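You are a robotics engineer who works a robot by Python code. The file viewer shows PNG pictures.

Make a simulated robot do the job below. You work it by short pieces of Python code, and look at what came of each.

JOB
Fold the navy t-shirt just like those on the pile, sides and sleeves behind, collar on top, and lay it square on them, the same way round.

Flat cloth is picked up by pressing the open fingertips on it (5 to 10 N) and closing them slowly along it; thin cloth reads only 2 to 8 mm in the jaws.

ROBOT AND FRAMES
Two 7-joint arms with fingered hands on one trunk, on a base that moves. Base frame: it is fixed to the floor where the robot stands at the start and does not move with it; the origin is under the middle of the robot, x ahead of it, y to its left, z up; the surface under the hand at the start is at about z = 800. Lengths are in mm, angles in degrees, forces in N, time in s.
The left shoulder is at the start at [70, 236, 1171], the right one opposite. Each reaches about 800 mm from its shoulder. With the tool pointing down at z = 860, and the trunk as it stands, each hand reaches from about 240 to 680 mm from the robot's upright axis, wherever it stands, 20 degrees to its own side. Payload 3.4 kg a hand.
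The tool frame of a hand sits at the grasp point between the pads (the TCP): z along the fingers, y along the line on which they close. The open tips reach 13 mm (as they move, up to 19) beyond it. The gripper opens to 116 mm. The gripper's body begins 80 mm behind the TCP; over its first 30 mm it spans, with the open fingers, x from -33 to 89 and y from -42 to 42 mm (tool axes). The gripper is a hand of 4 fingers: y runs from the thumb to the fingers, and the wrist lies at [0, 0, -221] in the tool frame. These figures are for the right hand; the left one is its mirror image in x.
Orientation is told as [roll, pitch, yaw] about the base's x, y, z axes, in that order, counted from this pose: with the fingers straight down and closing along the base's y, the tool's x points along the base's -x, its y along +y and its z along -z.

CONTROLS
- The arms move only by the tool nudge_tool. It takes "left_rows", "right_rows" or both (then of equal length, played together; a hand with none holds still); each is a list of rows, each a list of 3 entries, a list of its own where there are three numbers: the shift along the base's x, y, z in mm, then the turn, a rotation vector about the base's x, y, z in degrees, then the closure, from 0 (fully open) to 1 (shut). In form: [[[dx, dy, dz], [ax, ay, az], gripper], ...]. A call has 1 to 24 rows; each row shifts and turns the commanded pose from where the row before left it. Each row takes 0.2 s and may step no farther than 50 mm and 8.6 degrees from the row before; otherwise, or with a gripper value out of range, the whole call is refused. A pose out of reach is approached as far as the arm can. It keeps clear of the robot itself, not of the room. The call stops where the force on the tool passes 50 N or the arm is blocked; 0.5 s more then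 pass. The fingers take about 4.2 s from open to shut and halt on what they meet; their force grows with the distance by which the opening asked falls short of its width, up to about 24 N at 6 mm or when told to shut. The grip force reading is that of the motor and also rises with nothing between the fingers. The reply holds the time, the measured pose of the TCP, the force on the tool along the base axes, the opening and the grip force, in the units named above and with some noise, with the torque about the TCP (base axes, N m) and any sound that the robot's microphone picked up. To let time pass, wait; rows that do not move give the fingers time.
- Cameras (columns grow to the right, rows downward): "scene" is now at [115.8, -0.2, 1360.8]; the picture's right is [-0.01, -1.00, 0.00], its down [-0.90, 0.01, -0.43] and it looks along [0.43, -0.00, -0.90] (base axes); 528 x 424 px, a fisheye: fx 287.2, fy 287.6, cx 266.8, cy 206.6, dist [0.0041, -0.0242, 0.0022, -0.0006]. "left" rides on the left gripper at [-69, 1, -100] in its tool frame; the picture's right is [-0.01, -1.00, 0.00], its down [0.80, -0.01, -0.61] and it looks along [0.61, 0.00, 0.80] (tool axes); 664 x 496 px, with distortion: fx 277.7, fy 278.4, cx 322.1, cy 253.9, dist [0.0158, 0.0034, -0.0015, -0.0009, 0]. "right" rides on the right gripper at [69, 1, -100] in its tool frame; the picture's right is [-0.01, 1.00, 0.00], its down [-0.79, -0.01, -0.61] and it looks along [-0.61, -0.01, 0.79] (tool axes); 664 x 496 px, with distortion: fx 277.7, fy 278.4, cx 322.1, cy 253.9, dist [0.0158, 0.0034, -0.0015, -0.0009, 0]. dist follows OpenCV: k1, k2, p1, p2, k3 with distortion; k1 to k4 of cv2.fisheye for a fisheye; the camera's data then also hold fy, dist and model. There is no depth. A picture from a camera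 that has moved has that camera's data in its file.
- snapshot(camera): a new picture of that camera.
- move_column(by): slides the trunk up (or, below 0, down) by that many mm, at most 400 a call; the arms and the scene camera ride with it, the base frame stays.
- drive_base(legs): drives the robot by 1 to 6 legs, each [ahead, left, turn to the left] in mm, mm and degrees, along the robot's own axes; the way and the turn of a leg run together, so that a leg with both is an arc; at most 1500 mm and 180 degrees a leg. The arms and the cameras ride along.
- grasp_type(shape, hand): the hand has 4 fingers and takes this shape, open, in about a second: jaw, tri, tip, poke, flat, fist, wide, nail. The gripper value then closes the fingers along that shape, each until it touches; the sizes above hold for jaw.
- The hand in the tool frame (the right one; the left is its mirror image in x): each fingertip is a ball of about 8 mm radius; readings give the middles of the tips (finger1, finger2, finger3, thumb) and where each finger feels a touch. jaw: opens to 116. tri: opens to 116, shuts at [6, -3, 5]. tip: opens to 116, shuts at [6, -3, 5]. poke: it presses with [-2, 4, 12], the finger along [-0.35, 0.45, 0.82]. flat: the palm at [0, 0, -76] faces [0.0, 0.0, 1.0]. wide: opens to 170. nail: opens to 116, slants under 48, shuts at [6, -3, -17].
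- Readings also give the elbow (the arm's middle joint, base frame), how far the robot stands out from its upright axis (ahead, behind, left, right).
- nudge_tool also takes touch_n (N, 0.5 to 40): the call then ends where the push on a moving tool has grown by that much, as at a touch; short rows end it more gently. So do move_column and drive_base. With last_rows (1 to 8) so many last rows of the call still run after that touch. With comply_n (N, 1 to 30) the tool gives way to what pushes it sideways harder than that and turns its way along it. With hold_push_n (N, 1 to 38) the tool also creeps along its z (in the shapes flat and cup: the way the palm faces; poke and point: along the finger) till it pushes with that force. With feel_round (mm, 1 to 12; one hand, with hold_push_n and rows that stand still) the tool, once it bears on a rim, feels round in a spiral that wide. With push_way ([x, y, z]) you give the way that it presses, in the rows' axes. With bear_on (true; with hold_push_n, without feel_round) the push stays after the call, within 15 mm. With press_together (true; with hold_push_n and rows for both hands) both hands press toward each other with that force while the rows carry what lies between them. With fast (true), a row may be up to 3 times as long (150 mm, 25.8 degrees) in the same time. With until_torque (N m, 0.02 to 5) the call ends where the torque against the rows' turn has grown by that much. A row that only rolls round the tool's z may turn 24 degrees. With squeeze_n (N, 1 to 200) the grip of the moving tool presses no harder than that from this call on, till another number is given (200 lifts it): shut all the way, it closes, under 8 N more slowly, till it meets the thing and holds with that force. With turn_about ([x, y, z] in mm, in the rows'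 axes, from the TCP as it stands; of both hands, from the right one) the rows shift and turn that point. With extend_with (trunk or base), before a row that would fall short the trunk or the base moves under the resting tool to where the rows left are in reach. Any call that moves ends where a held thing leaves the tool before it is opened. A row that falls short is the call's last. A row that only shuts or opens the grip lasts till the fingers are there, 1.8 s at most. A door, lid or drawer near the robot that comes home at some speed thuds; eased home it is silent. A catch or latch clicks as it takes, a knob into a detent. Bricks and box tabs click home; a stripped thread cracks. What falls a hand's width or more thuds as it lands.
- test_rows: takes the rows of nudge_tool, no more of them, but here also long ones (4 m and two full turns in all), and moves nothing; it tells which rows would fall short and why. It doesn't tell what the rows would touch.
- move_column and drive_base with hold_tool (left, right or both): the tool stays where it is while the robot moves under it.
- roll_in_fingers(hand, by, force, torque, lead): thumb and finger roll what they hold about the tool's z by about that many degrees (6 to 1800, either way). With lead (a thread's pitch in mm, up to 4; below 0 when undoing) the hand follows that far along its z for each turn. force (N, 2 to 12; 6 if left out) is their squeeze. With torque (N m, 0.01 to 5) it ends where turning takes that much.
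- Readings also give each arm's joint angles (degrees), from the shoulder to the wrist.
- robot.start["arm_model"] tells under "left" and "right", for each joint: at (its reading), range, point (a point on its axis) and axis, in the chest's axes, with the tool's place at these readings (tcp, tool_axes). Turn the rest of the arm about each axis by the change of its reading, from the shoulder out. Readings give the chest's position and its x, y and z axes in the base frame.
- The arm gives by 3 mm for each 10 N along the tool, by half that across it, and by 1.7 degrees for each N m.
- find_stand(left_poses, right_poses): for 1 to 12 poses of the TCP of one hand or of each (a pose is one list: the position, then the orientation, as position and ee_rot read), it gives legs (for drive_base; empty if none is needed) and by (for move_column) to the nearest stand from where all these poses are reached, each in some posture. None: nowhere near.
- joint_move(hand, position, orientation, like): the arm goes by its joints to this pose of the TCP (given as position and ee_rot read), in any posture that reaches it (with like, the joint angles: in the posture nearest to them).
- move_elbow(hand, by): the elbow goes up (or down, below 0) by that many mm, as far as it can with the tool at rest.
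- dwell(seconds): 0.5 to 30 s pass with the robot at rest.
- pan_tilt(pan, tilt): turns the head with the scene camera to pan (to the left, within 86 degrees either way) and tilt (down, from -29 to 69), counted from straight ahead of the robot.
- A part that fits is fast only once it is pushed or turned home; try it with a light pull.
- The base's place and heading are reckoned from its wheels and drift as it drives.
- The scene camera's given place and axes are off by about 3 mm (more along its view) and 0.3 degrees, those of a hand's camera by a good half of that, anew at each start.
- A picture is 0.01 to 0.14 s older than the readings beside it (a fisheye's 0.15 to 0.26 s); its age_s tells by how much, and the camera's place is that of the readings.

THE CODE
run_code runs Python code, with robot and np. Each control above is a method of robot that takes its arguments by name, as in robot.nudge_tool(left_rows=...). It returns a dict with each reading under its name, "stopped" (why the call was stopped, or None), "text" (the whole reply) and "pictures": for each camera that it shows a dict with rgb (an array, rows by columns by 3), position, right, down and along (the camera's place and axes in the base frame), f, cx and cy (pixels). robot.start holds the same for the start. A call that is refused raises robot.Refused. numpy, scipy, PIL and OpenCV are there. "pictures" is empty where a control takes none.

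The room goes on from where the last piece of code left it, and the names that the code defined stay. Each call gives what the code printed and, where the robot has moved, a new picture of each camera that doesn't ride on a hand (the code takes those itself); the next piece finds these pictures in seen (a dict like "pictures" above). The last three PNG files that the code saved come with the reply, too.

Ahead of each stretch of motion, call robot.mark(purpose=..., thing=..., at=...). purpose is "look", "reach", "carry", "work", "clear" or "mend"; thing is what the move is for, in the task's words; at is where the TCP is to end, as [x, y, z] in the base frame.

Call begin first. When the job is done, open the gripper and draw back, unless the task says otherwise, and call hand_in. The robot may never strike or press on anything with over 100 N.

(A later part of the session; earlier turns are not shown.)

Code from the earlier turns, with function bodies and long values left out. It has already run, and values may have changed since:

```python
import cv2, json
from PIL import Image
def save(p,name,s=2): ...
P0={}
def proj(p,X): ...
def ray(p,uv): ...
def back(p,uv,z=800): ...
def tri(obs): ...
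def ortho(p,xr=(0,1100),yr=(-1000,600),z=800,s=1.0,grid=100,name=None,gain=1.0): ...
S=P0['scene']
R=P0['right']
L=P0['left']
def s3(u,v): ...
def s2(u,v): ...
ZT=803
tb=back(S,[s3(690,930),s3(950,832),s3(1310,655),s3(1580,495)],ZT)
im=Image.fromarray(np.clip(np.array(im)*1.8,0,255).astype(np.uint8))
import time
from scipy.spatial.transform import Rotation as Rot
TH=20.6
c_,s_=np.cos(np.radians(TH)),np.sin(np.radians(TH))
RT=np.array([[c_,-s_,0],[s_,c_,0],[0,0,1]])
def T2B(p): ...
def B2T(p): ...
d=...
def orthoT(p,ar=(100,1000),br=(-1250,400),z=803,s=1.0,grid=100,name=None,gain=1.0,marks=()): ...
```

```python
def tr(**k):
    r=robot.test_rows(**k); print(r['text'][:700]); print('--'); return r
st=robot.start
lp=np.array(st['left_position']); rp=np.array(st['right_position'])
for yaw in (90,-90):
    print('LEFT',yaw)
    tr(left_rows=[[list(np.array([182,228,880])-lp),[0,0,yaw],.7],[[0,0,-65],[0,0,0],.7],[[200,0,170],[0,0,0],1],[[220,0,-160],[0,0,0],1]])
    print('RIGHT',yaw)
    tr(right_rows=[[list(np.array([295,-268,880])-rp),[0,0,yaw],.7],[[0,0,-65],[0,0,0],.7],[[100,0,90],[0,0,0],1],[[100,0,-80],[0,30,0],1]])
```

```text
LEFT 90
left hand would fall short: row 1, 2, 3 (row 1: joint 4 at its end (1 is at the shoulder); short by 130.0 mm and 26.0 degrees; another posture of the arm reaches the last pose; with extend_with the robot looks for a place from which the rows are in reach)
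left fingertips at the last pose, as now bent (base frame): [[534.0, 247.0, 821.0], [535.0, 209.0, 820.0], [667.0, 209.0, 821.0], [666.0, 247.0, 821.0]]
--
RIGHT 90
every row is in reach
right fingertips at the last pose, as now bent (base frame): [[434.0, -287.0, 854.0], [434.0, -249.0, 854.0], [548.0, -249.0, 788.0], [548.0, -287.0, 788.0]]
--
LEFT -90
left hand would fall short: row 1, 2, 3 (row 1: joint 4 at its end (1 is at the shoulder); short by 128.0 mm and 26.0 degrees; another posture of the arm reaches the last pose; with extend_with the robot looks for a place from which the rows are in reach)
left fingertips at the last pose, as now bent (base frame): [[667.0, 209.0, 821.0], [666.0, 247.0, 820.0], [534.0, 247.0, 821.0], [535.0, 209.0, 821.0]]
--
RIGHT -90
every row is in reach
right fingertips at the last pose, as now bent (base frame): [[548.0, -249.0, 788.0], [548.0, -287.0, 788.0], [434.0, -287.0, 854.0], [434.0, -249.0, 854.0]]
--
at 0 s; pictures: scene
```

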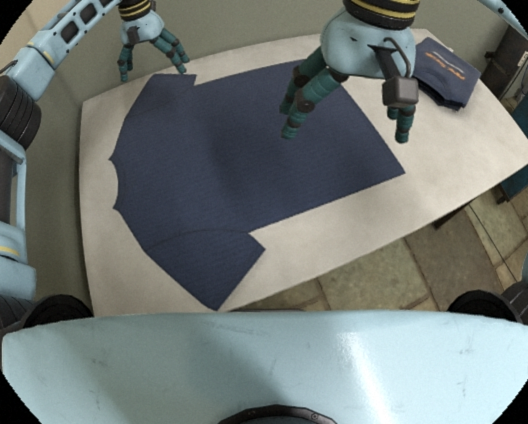

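```python
from scipy.optimize import least_squares
AM=robot.start['arm_model']
def fk(h,q):
    m=AM[h]; Rm=np.eye(3); t=np.zeros(3); pts=[]
    for i in range(7):
        ax=np.array(m['axis'][i]); ax=ax/np.linalg.norm(ax); p=np.array(m['point'][i])
        pts.append(Rm@p+t)
        Ri=Rot.from_rotvec(ax*np.radians(q[i]-m['at'][i])).as_matrix()
        t=t+Rm@(p-Ri@p); Rm=Rm@Ri
    return Rm@np.array(m['tcp'])+t, Rm@np.array(m['tool_axes']).T, pts
R0=np.diag([-1.,1,-1])
def Rori(rpy): return Rot.from_euler('xyz',rpy,degrees=True).as_matrix()@R0
def ik(h,p,Rm,q0,w=0.02):
    rg=np.array(AM[h]['range']); q0=np.clip(q0,rg[:,0]+2.1,rg[:,1]-2.1)
    def f(q):
        a,b,_=fk(h,q); return np.r_[a-p,200*Rot.from_matrix(b@Rm.T).as_rotvec(),w*(q-q0)]
    r=least_squares(f,q0,bounds=(rg[:,0]+2,rg[:,1]-2)); return r.x,np.linalg.norm(r.fun[:6])
def chain(h,poses,q0,cz=1171):
    q=np.array(q0,float)
    for p,rpy in poses:
        Rm=Rori(rpy) if np.ndim(rpy)==1 else rpy
        q,e=ik(h,np.array(p)-[3.6,0,cz],Rm,q); print(h,p,np.round(q).astype(int),'err',round(e,1),'elbow',np.round(fk(h,q)[2][3]+[3.6,0,cz]))
    return q
ql=AM['left']['at']; qr=AM['right']['at']
for y in (90,-90):
    chain('left',[([400,228,920],[0,0,y/2]),([270,228,860],[0,0,y]),([250,228,815],[0,0,y]),([440,228,980],[0,0,y]),([630,228,830],[0,0,y])],ql)
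    chain('right',[([350,-200,1000],[0,0,y/2]),([365,-268,815],[0,0,y]),([440,-268,900],[0,0,y]),([540,-268,830],[0,20,y])],qr)
    tr(left_rows=[[list(np.array([290,228,870])-lp),[0,0,y],.7],[[-40,0,-55],[0,0,0],.7],[[200,0,170],[0,0,0],1],[[180,0,-160],[0,0,0],1]])
```

```text
left [400, 228, 920] [ 84  64 -89 122 -95  87  13] err 0.0 elbow [ 215.  469. 1157.]
left [270, 228, 860] [  88   75 -112  142 -106   77   69] err 16.9 elbow [ 168.  492. 1158.]
left [250, 228, 815] [  89   72 -126  142 -117   70   74] err 13.7 elbow [ 175.  490. 1154.]
left [440, 228, 980] [ 106   58 -104  112  -82   87   53] err 0.0 elbow [ 234.  452. 1213.]
left [630, 228, 830] [  81   14 -103   29  -81   75   15] err 0.1 elbow [ 338.  277. 1124.]
right [350, -200, 1000] [108  64 -98 132 101 -91 -67] err 0.0 elbow [ 209. -470. 1212.]
right [365, -268, 815] [  90   70 -117  123   75  -68 -124] err 0.0 elbow [ 188. -484. 1159.]
right [440, -268, 900] [  98   63 -109  111   90  -78 -133] err 0.0 elbow [ 218. -468. 1184.]
right [540, -268, 830] [  89   32 -114   76   81  -80 -133] err 0.0 elbow [ 315. -360. 1158.]
left hand would fall short: row 2 (row 2: joint 4 at its end (1 is at the shoulder); short by 69.0 mm and 0.0 degrees; another posture of the arm reaches the last pose; with extend_with the robot looks for a place from which the rows are in reach)
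left fingertips at the last pose, as now bent (base frame): [[562.0, 247.0, 821.0], [563.0, 209.0, 820.0], [695.0, 209.0, 821.0], [694.0, 247.0, 821.0]]
--
left [400, 228, 920] [ 85  64 -91 122 -94  87 -77] err 0.0 elbow [ 215.  469. 1160.]
left [270, 228, 860] [  92   74 -116  142 -105   77 -111] err 16.9 elbow [ 170.  492. 1163.]
left [250, 228, 815] [  92   72 -128  142 -117   69 -105] err 13.8 elbow [ 177.  489. 1157.]
left [440, 228, 980] [ 108   58 -106  112  -81   86 -127] err 0.0 elbow [ 234.  452. 1218.]
left [630, 228, 830] [  82   14 -104   30  -80   75 -165] err 0.1 elbow [ 338.  277. 1125.]
right [350, -200, 1000] [ 111   64 -102  132  102  -89   22] err 0.0 elbow [ 208. -470. 1219.]
right [365, -268, 815] [  90   70 -117  123   74  -68   56] err 0.0 elbow [ 188. -484. 1158.]
right [440, -268, 900] [  98   63 -109  111   89  -78   48] err 0.0 elbow [ 218. -468. 1183.]
right [540, -268, 830] [ 80  50 -99  72 109 -65  15] err 0.0 elbow [ 263. -429. 1132.]
left hand would fall short: row 2 (row 2: joint 4 at its end (1 is at the shoulder); short by 68.0 mm and 0.0 degrees; another posture of the arm reaches the last pose; with extend_with the robot looks for a place from which the rows are in reach)
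left fingertips at the last pose, as now bent (base frame): [[695.0, 209.0, 821.0], [694.0, 247.0, 820.0], [562.0, 247.0, 821.0], [563.0, 209.0, 821.0]]
--
at 0 s; pictures: scene
```

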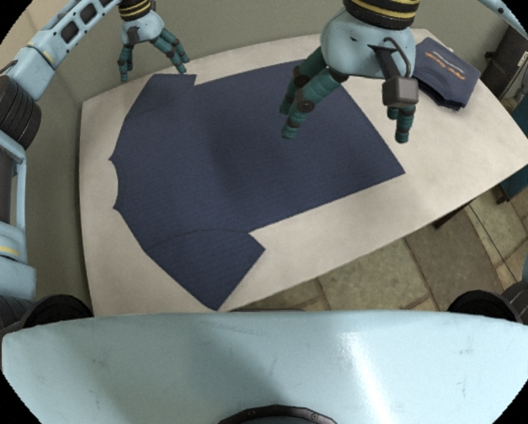

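```python
def leg(cur,tgt):
    dth=tgt[2]-cur[2]; d=np.array(tgt[:2])-np.array(cur[:2]); h=np.radians(cur[2]+dth/2)
    v=np.array([[np.cos(h),np.sin(h)],[-np.sin(h),np.cos(h)]])@d
    x=np.radians(dth)/2; k=np.sin(x)/x if abs(x)>1e-6 else 1
    return [float(v[0]/k),float(v[1]/k),float(dth)]
last=robot.start
def show(r):
    global last; last=r
    print('stopped',r['stopped'],'t',r['clock'])
    for h in ('left','right'):
        print(h,'T',np.round(B2T(r[h+'_position']),1),'rot',r[h+'_ee_rot'],'F',r[h+'_force'],'open',r[h+'_opening'],'ff',r[h+'_finger_force'],'q',r[h+'_joint angles'],'elbT',np.round(B2T(r[h+'_elbow'])))
    x,y,hd=r['robot x, y, heading']; print('baseT',np.round(B2T([x,y,0])[:2],1),round(hd-TH,1),'chest z',r['chest position'][2],'out',r['stands out'])
tg=T2B([-60,-290,0])
robot.mark(purpose='reach',thing='near side of the navy t-shirt',at=list(T2B([237,30,815])))
t0=time.time()
r=robot.drive_base(legs=[leg(last['robot x, y, heading'],[tg[0],tg[1],TH])]); show(r); print(time.time()-t0)
def snap(c): return robot.snapshot(camera=c)['pictures'][c]
S1=snap('scene'); R1=snap('right'); L1=snap('left')
save(S1,'scene.png',3); save(R1,'right.png',2)
orthoT(S1,name='o.png',gain=1.3)
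```

```text
stopped None t 2.5
left T [ 547.8  -54.2 1020.1] rot [-0.1, 0.0, 20.3] F [-0.3, -0.2, 0.0] open 115.8 ff 0.1 q [95.2, 28.6, -84.7, 54.3, -90.7, 98.8, -63.9] elbT [ 263.   54. 1196.]
right T [ 273.8 -375.9 1130.7] rot [0.0, 0.1, 20.2] F [0.1, 0.2, 0.0] open 115.8 ff 0.2 q [121.1, 37.5, -86.3, 116.6, 122.5, -98.4, -7.6] elbT [ 205. -667. 1294.]
baseT [ -60.4 -286.4] -0.4 chest z 1170.9 out [700.0, 260.0, 410.0, 440.0]
2.5001027584075928
at 3 s; pictures: scene, scene.png, right.png, o.png
```

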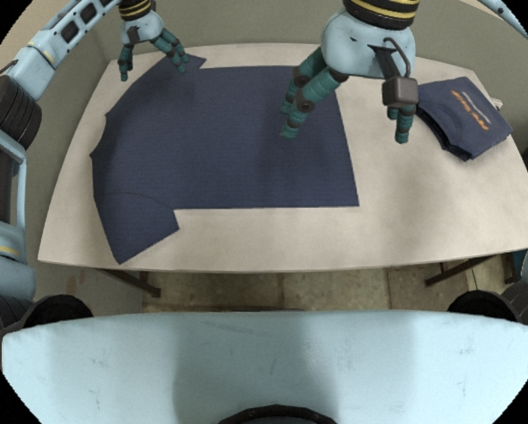

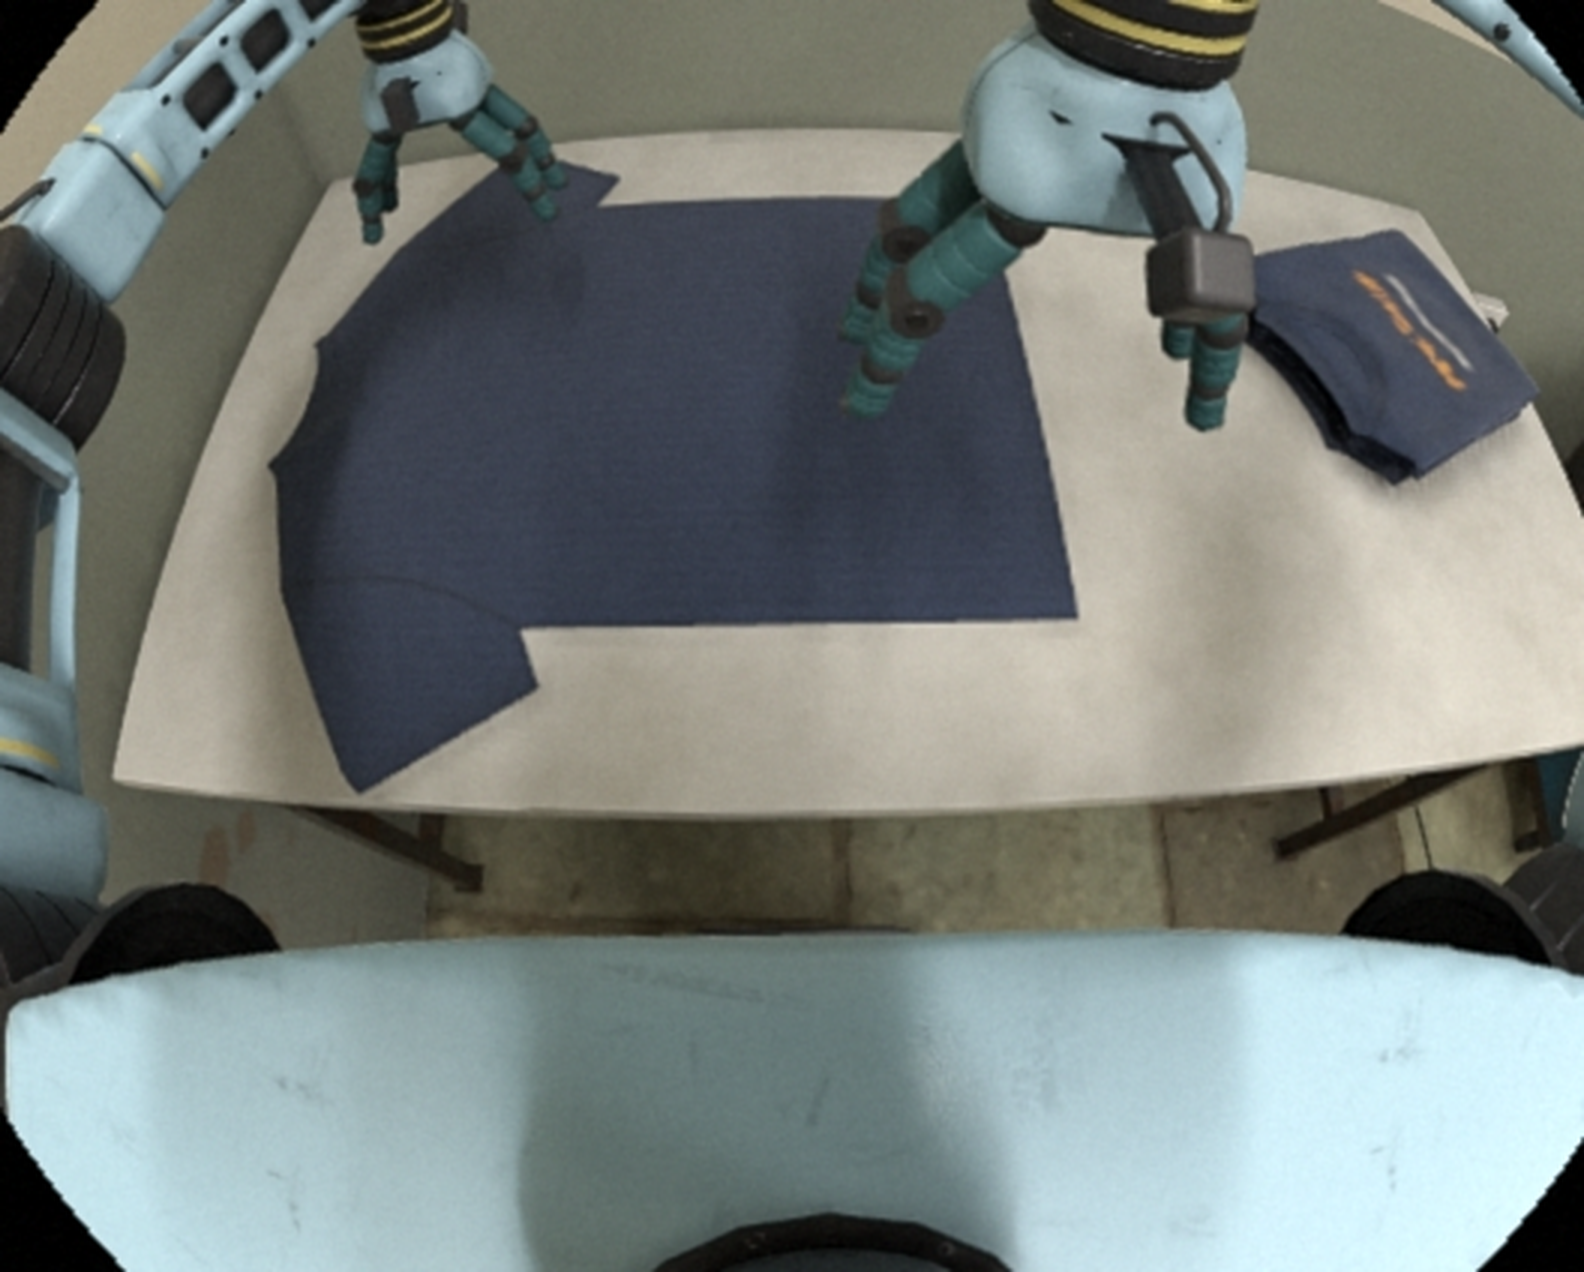

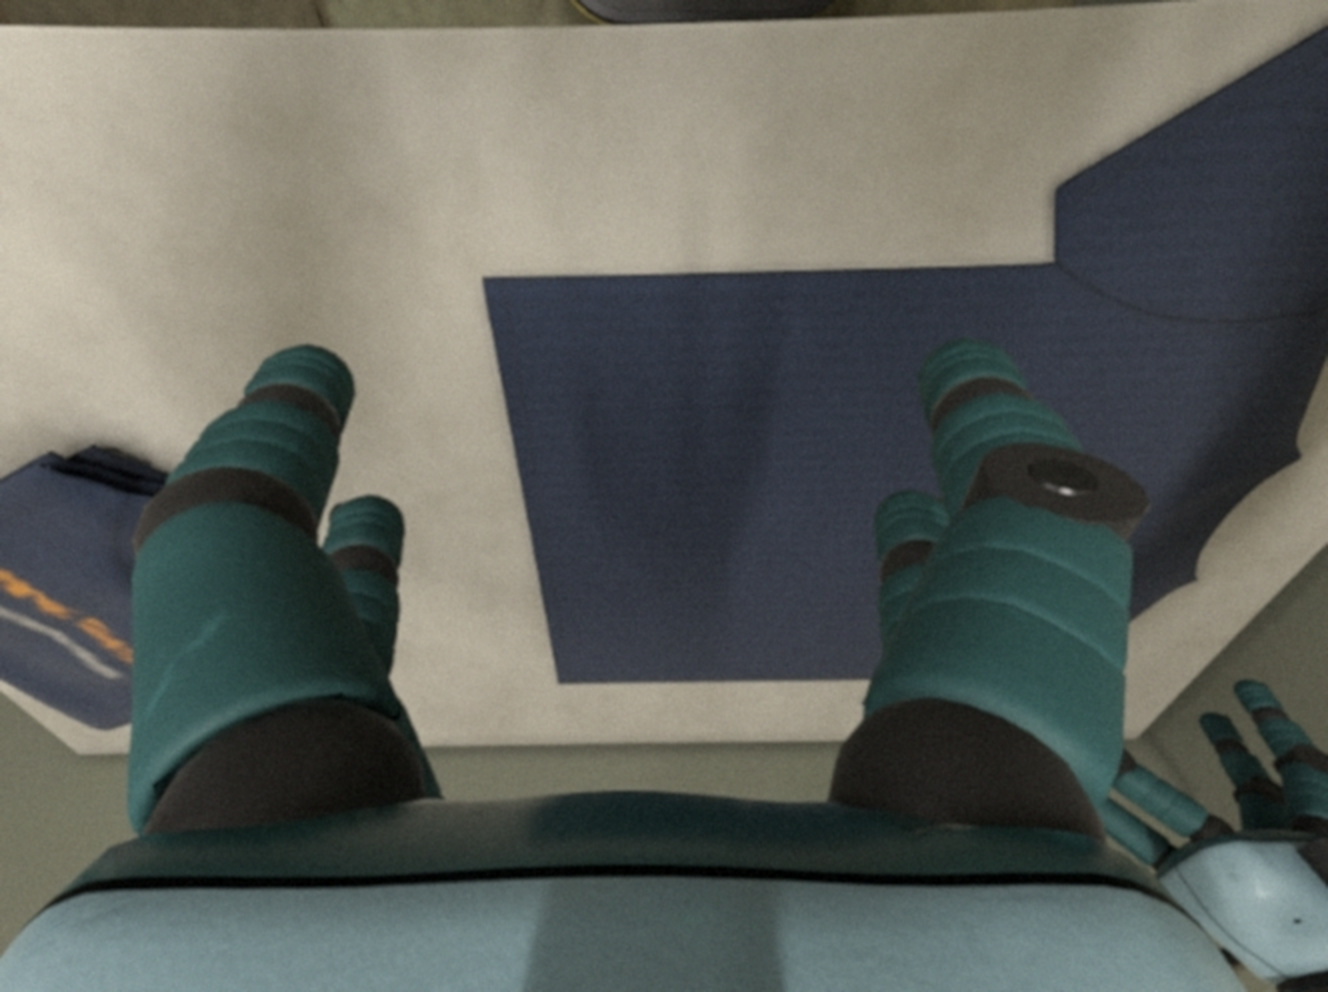

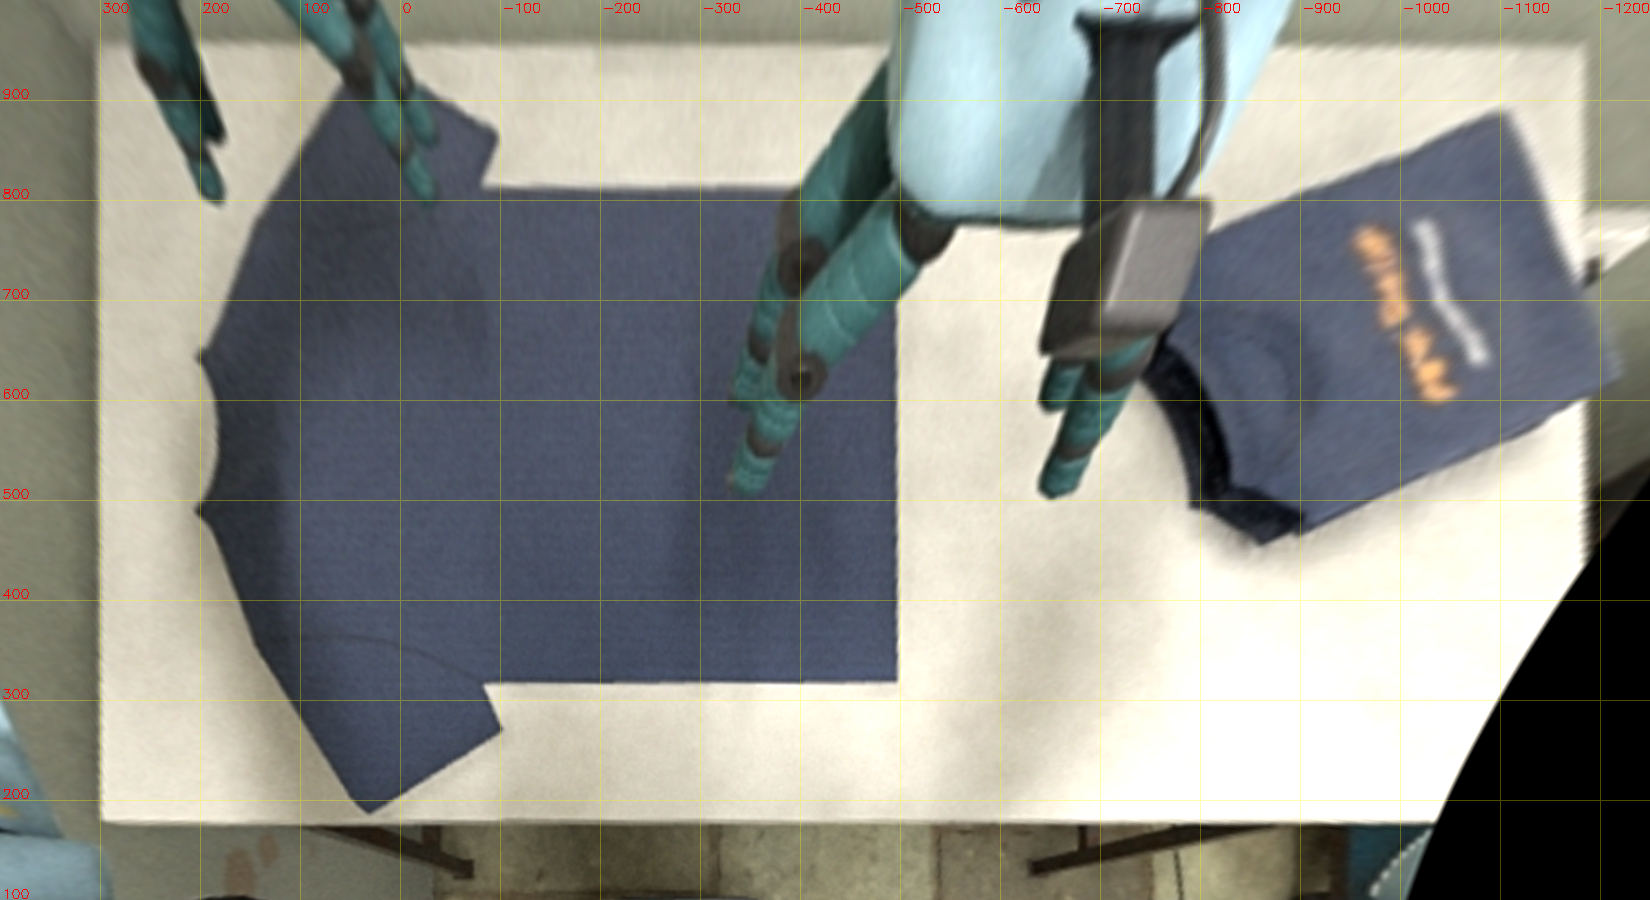

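```python
def avg(c,n=6):
    ps=[snap(c) for _ in range(n)]; p=dict(ps[0]); p['rgb']=np.mean([q['rgb'] for q in ps],0).round().astype(np.uint8); return p
S1=avg('scene'); R1=avg('right')
# height of the print by matching views
def feat(im): 
    f=im.astype(float); return f[...,0]-f[...,2]
for z in range(835,880,4):
    ims=[orthoT(p,ar=(530,760),br=(-1040,-880),z=z,grid=0) for p in (S,S1,R1)]
    m=(ims[2].sum(-1)>0)&(ims[2][...,1].astype(int)-ims[2][...,0]<12)
    m=cv2.erode(m.astype(np.uint8),np.ones((7,7)))>0
    f=[cv2.GaussianBlur(feat(i),(0,0),3) for i in ims]
    print(z,round(np.corrcoef(f[0].ravel(),f[1].ravel())[0,1],3),round(np.corrcoef(f[1][m],f[2][m])[0,1],3))
a=orthoT(S1,ar=(400,900),br=(-1200,-680),z=855,s=1.6,grid=50,gain=1.4); b=orthoT(R1,ar=(400,900),br=(-1200,-680),z=855,s=1.6,grid=50,gain=1.6)
Image.fromarray(np.hstack([a,b])).save('o.png')
im=Image.fromarray(S1['rgb']).crop((400,60,528,175)).resize((1280,1150),Image.BICUBIC); Image.fromarray((255*(np.array(im)/255)**.6).astype(np.uint8)).save('pile.png')
```

```text
835 0.905 0.935
839 0.934 0.95
843 0.954 0.962
847 0.962 0.971
851 0.959 0.976
855 0.943 0.978
859 0.918 0.976
863 0.886 0.97
867 0.849 0.96
871 0.806 0.945
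875 0.762 0.925
879 0.725 0.903
at 3 s; pictures: o.png, pile.png
```

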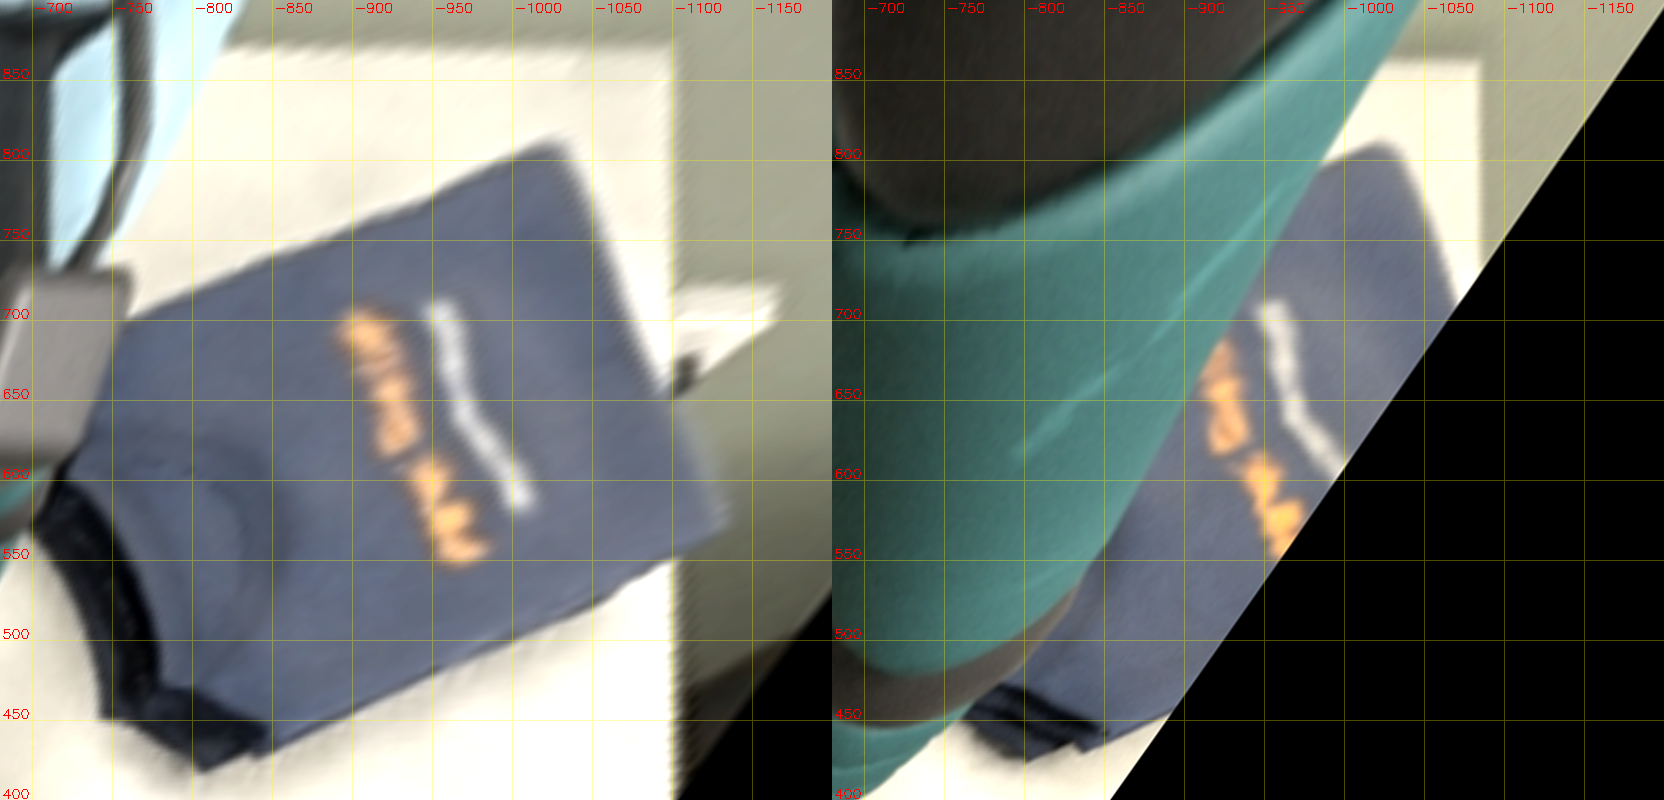

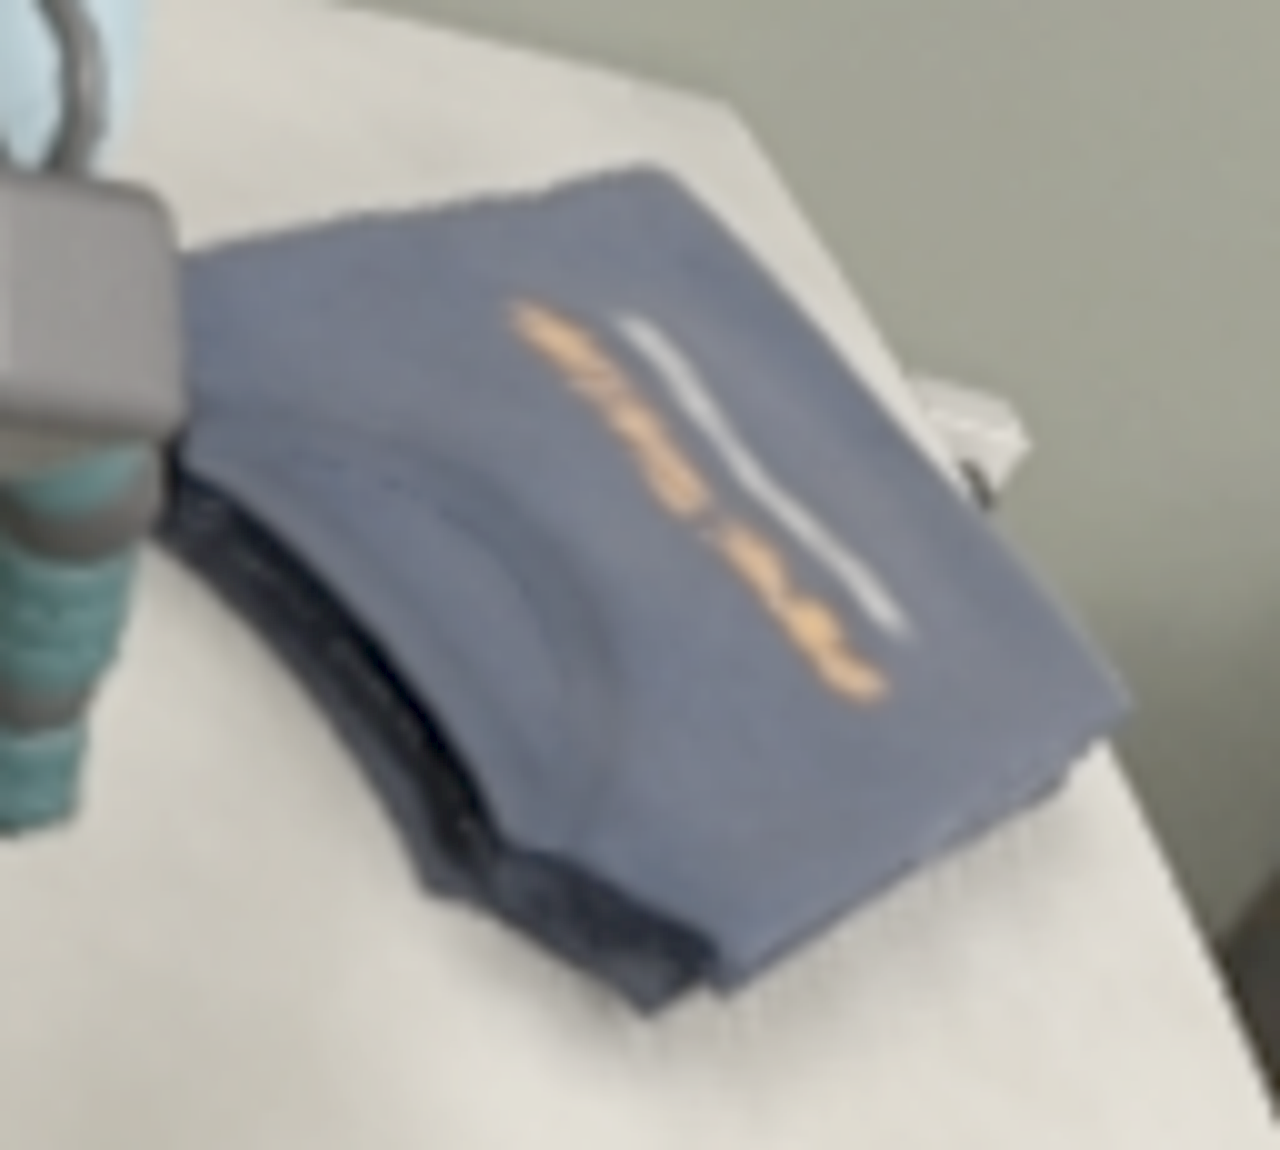

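```python
def pose(h,r=None):
    r=r or last
    return B2T(r[h+'_position']), RT.T@Rori(r[h+'_ee_rot'])
def ori(yaw,tilt=0,about=90):
    # yaw in table frame; then tilt about a horizontal axis at angle 'about' (90 = b axis: + leans the wrist toward +a)
    ax=np.array([np.cos(np.radians(about)),np.sin(np.radians(about)),0])
    return Rot.from_rotvec(ax*np.radians(tilt)).as_matrix()@Rori([0,0,yaw])
def mkrows(h,seq):
    p,Rm=pose(h); rows=[]
    for q,Rq,g in seq:
        rows.append([[float(v) for v in T2B(np.array(q)-p)],[float(v) for v in T2B(Rot.from_matrix(Rq@Rm.T).as_rotvec(degrees=True))],float(g)])
        p,Rm=np.array(q,float),Rq
    return rows
def ease(n,k=.6):
    t=np.arange(1,n+1)/n; return (1-k)*t+k*(t*t*(3-2*t))
def bez(P,t):
    P=[np.array(p,float) for p in P]
    while len(P)>1: P=[a*(1-t)+b*t for a,b in zip(P[:-1],P[1:])]
    return P[0]
def slerp(A,B,t): return Rot.from_rotvec(Rot.from_matrix(B@A.T).as_rotvec()*t).as_matrix()@A
def curve(h,ctrl,Rq,g,n,k=.6,start=None):
    p,Rm=start or pose(h)
    return [(bez([p]+list(ctrl),t),slerp(Rm,Rq,t),g) for t in ease(n,k)]
def chk(rows): return round(max(np.linalg.norm(r[0]) for r in rows),1),round(max(np.linalg.norm(r[1]) for r in rows),1)
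def go(l=None,r=None,test=False,**k):
    a={}
    if l is not None: a['left_rows']=mkrows('left',l)
    if r is not None: a['right_rows']=mkrows('right',r)
    if test:
        print({n:chk(v) for n,v in a.items()}); t=robot.test_rows(**a); print('\n'.join(x for x in t['text'].split('\n') if 'fingertips' not in x)); return 'fall short' not in t['text']
    res=robot.nudge_tool(**a,**k); show(res); return res
G=0.62
sl=curve('left',[[380,20,930],[238,28,840]],ori(90),G,16); sr=curve('right',[[350,-460,960],[357,-467,840]],ori(-90),G,16)
if go(sl,sr,test=True):
    robot.mark(purpose='reach',thing='near sleeve and near hem corner of the t-shirt',at=list(T2B([238,28,815])))
    r=go(sl,sr); print(r['left_fingertips'],r['right_fingertips'])
    S2=avg('scene');L2=avg('left',2);R2=avg('right',3)
    save(S2,'scene.png',3); save(L2,'left.png'); save(R2,'right.png')
```

```text
{'left_rows': (np.float64(30.0), np.float64(7.3)), 'right_rows': (np.float64(26.7), np.float64(7.3))}
every row is in reach
stopped None t 6.7
left T [237.1  28.7 839.9] rot [0.2, 0.0, 110.6] F [-0.2, 0.1, 0.2] open 44.5 ff 0.0 q [68.2, 92.4, -94.2, 137.5, -109.2, 72.2, 48.5] elbT [  27.  224. 1165.]
right T [ 356.7 -466.   839.9] rot [-0.1, -0.1, -69.2] F [-0.2, 0.0, 0.5] open 43.5 ff 0.0 q [95.0, 47.4, -116.0, 112.1, 84.5, -68.2, 64.5] elbT [ 209. -708. 1178.]
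baseT [ -60.4 -286.7] -0.4 chest z 1172.7 out [480.0, 260.0, 580.0, 490.0]
[[-19.1, 29.6, 3.6], [18.3, 29.9, 4.1], [18.8, -30.5, 4.9], [-18.6, -30.4, 4.1]] [[19.6, 30.3, 4.8], [-19.3, 29.2, 5.4], [-19.4, -29.9, 5.6], [18.5, -29.3, 4.5]]
at 7 s; pictures: scene, scene.png, left.png, right.png
```

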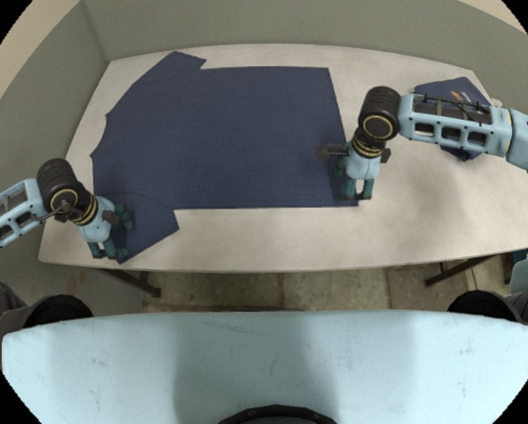

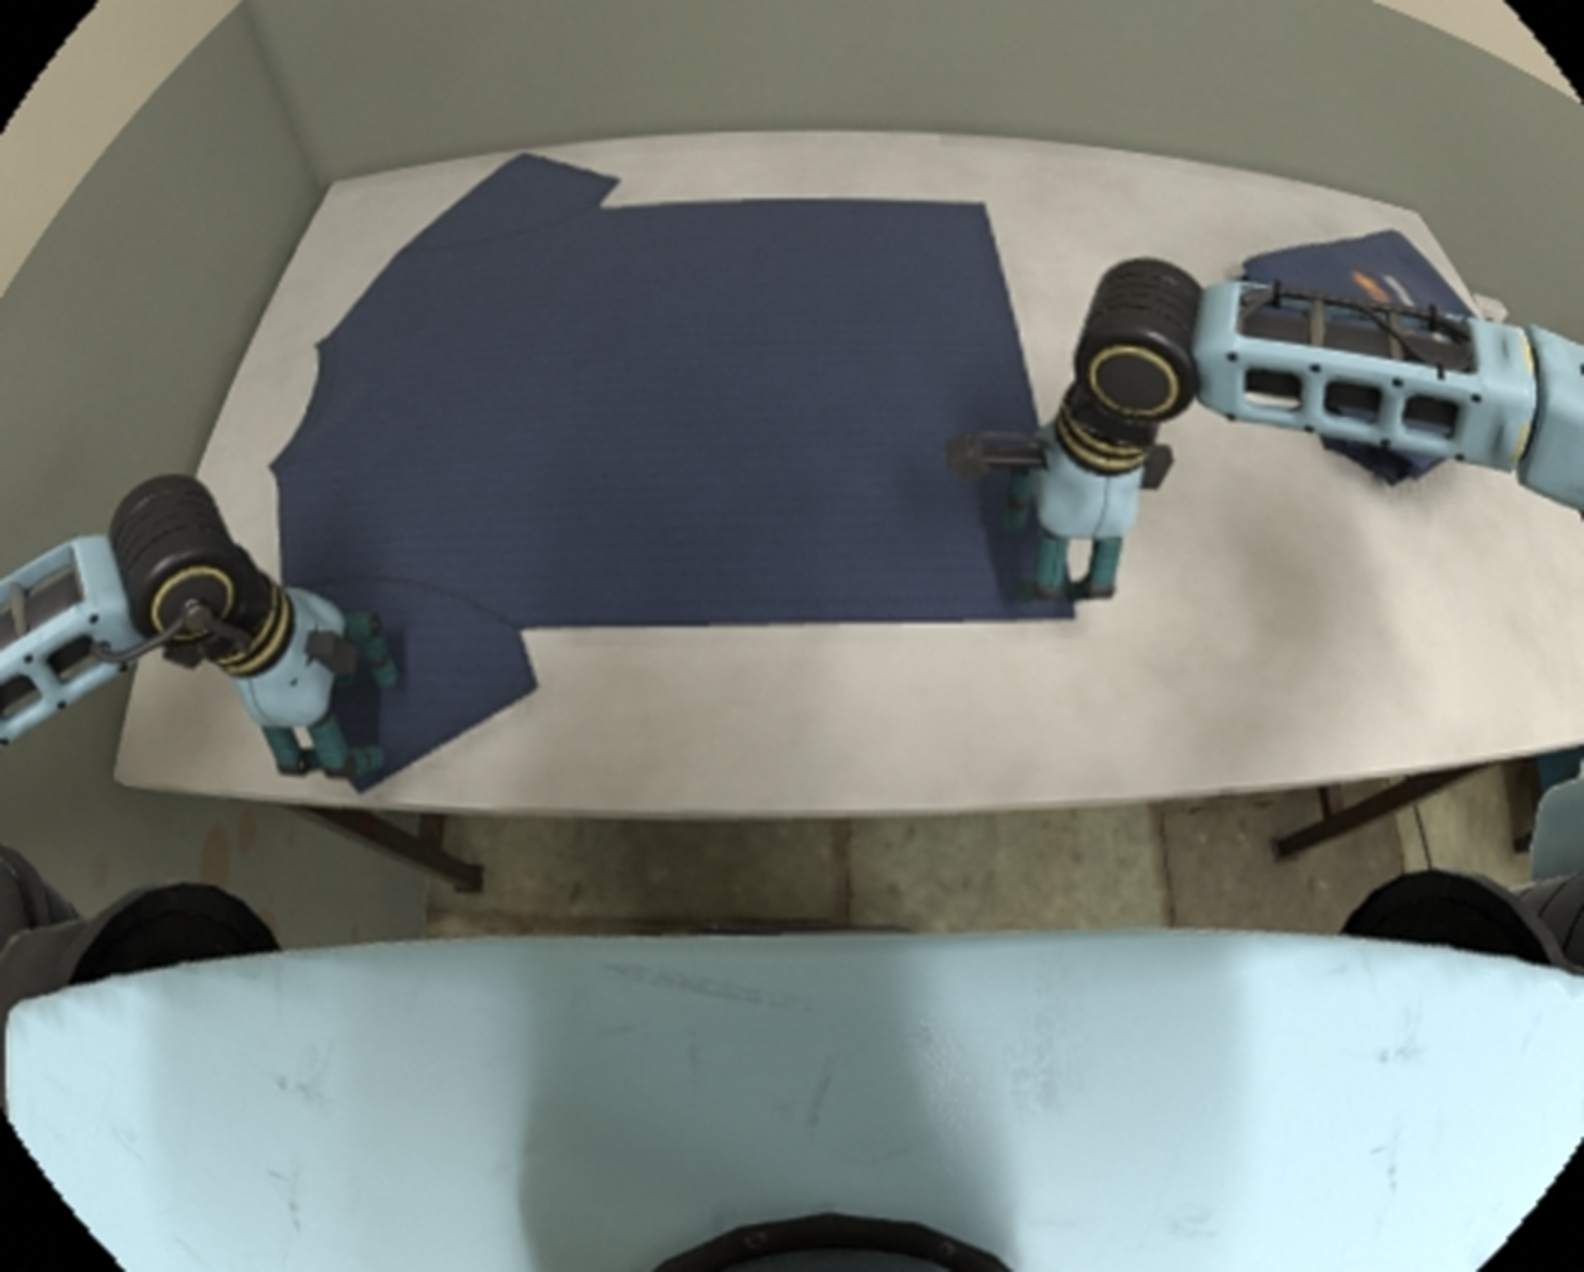

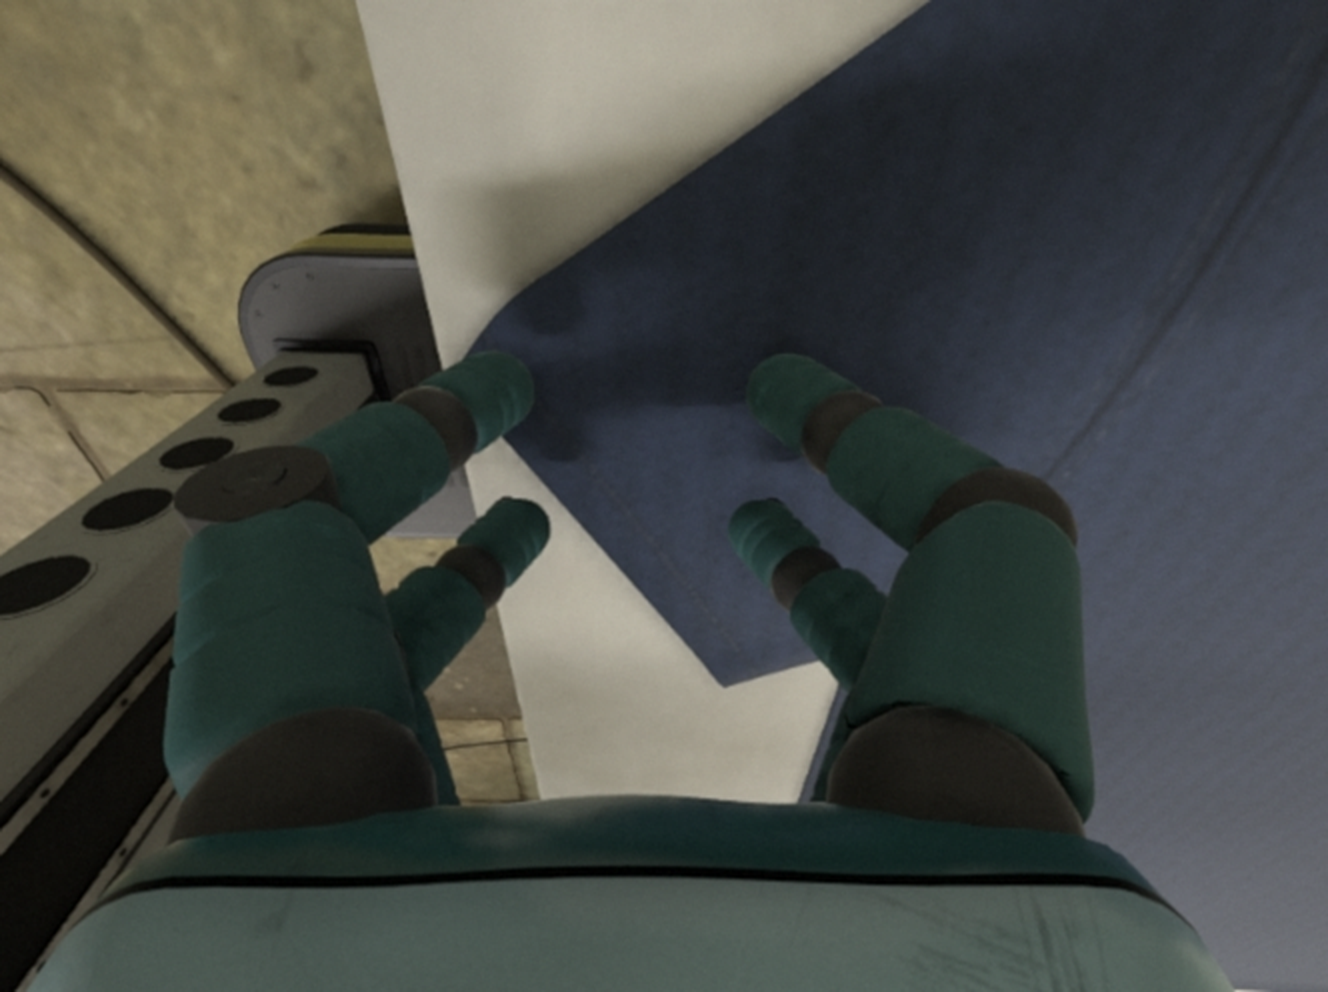

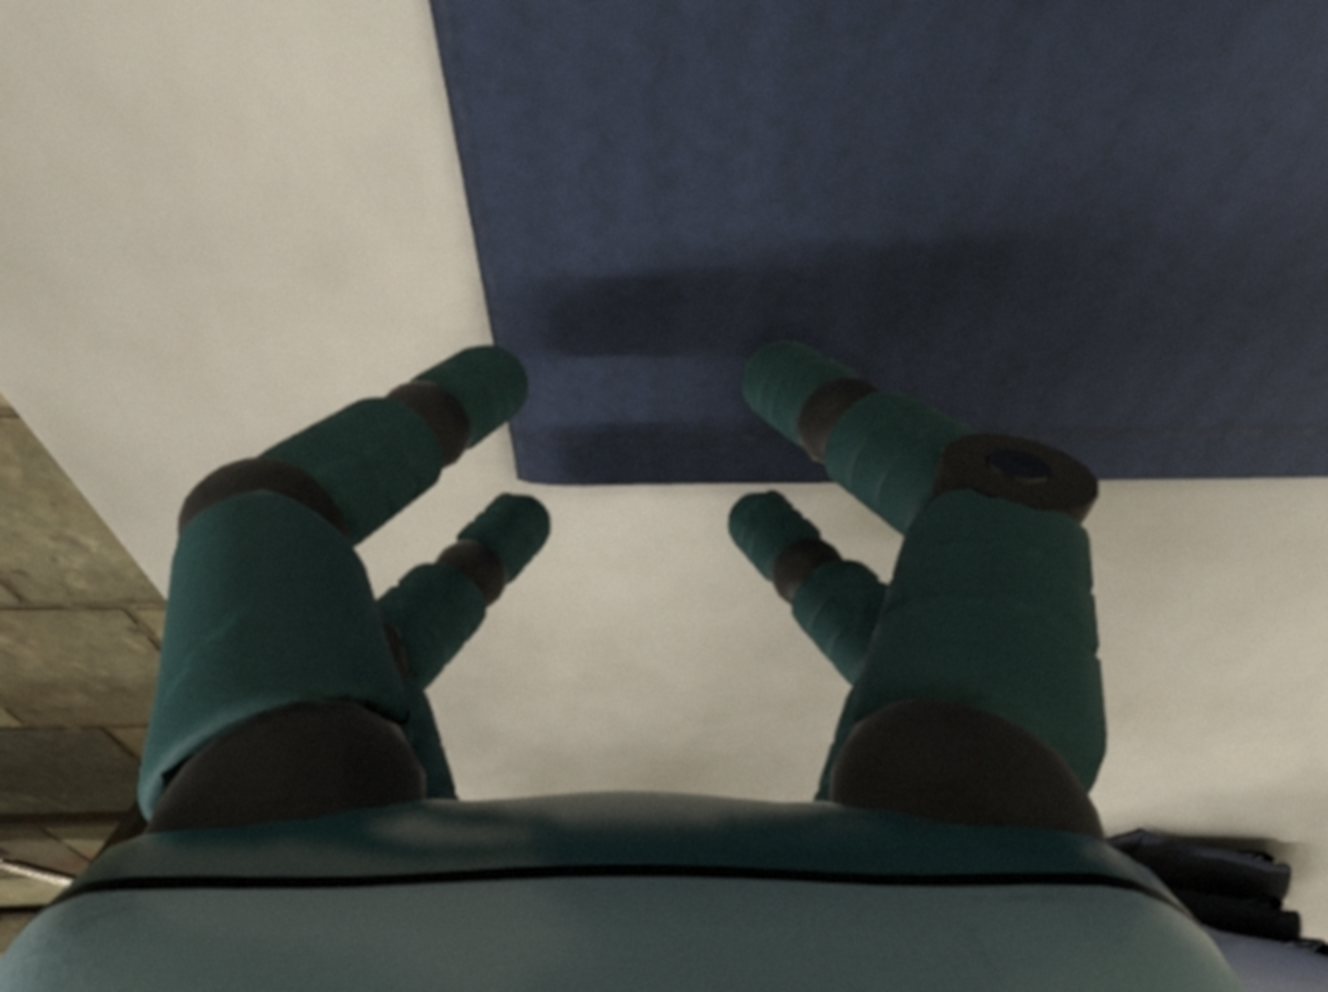

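```python
def tips(h,r=None):
    r=r or last; p,Rm=pose(h,r); return np.array(r[h+'_fingertips'])@Rm.T+p
a=orthoT(L2,ar=(160,330),br=(-60,110),z=803,s=4,grid=20,gain=1.6,marks=tips('left')); b=orthoT(R2,ar=(280,450),br=(-540,-370),z=803,s=4,grid=20,gain=1.6,marks=tips('right'))
Image.fromarray(np.hstack([a,b])).save('o.png')
for nm,uv in dict(e1=(0,815),e2=(170,618),r1=(46,793),r1b=(125,702),r2=(123,853),back=(0,555),back2=(275,352)).items():
    d=B2T(ray(L2,[s2(*uv)])[0]); o=B2T(L2['position'])
    print(nm,[np.round(o+d*(y-286.7-o[1])/d[1]-[-60.4,-286.7,0]) for y in (70,45,-45)])
print(tri([(S2,s3(1077,617)),(R2,s2(517,480))]))
orthoT(S2,ar=(400,900),br=(-1200,-680),z=850,s=1.6,grid=50,gain=1.4,name='pile.png');
```

```text
e1 [array([-38.,  70., 799.]), array([-65.,  45., 788.]), array([-161.,  -45.,  747.])]
e2 [array([-45.,  70., 665.]), array([-72.,  45., 643.]), array([-170.,  -45.,  564.])]
r1 [array([-25.,  70., 788.]), array([-51.,  45., 776.]), array([-143.,  -45.,  733.])]
r1b [array([-25.,  70., 733.]), array([-51.,  45., 717.]), array([-144.,  -45.,  657.])]
r2 [array([ 37.,  70., 818.]), array([ 17.,  45., 809.]), array([-58., -45., 774.])]
back [array([-220.,   70.,  599.]), array([-261.,   45.,  572.]), array([-410.,  -45.,  474.])]
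back2 [array([-231.,   70.,  168.]), array([-273.,   45.,  107.]), array([-425.,  -45., -115.])]
(array([ 472.27911945, -350.63660578,  803.53959069]), [array([-0.8,  0.5]), array([1.3, 3.2])])
at 7 s; pictures: o.png, pile.png
```

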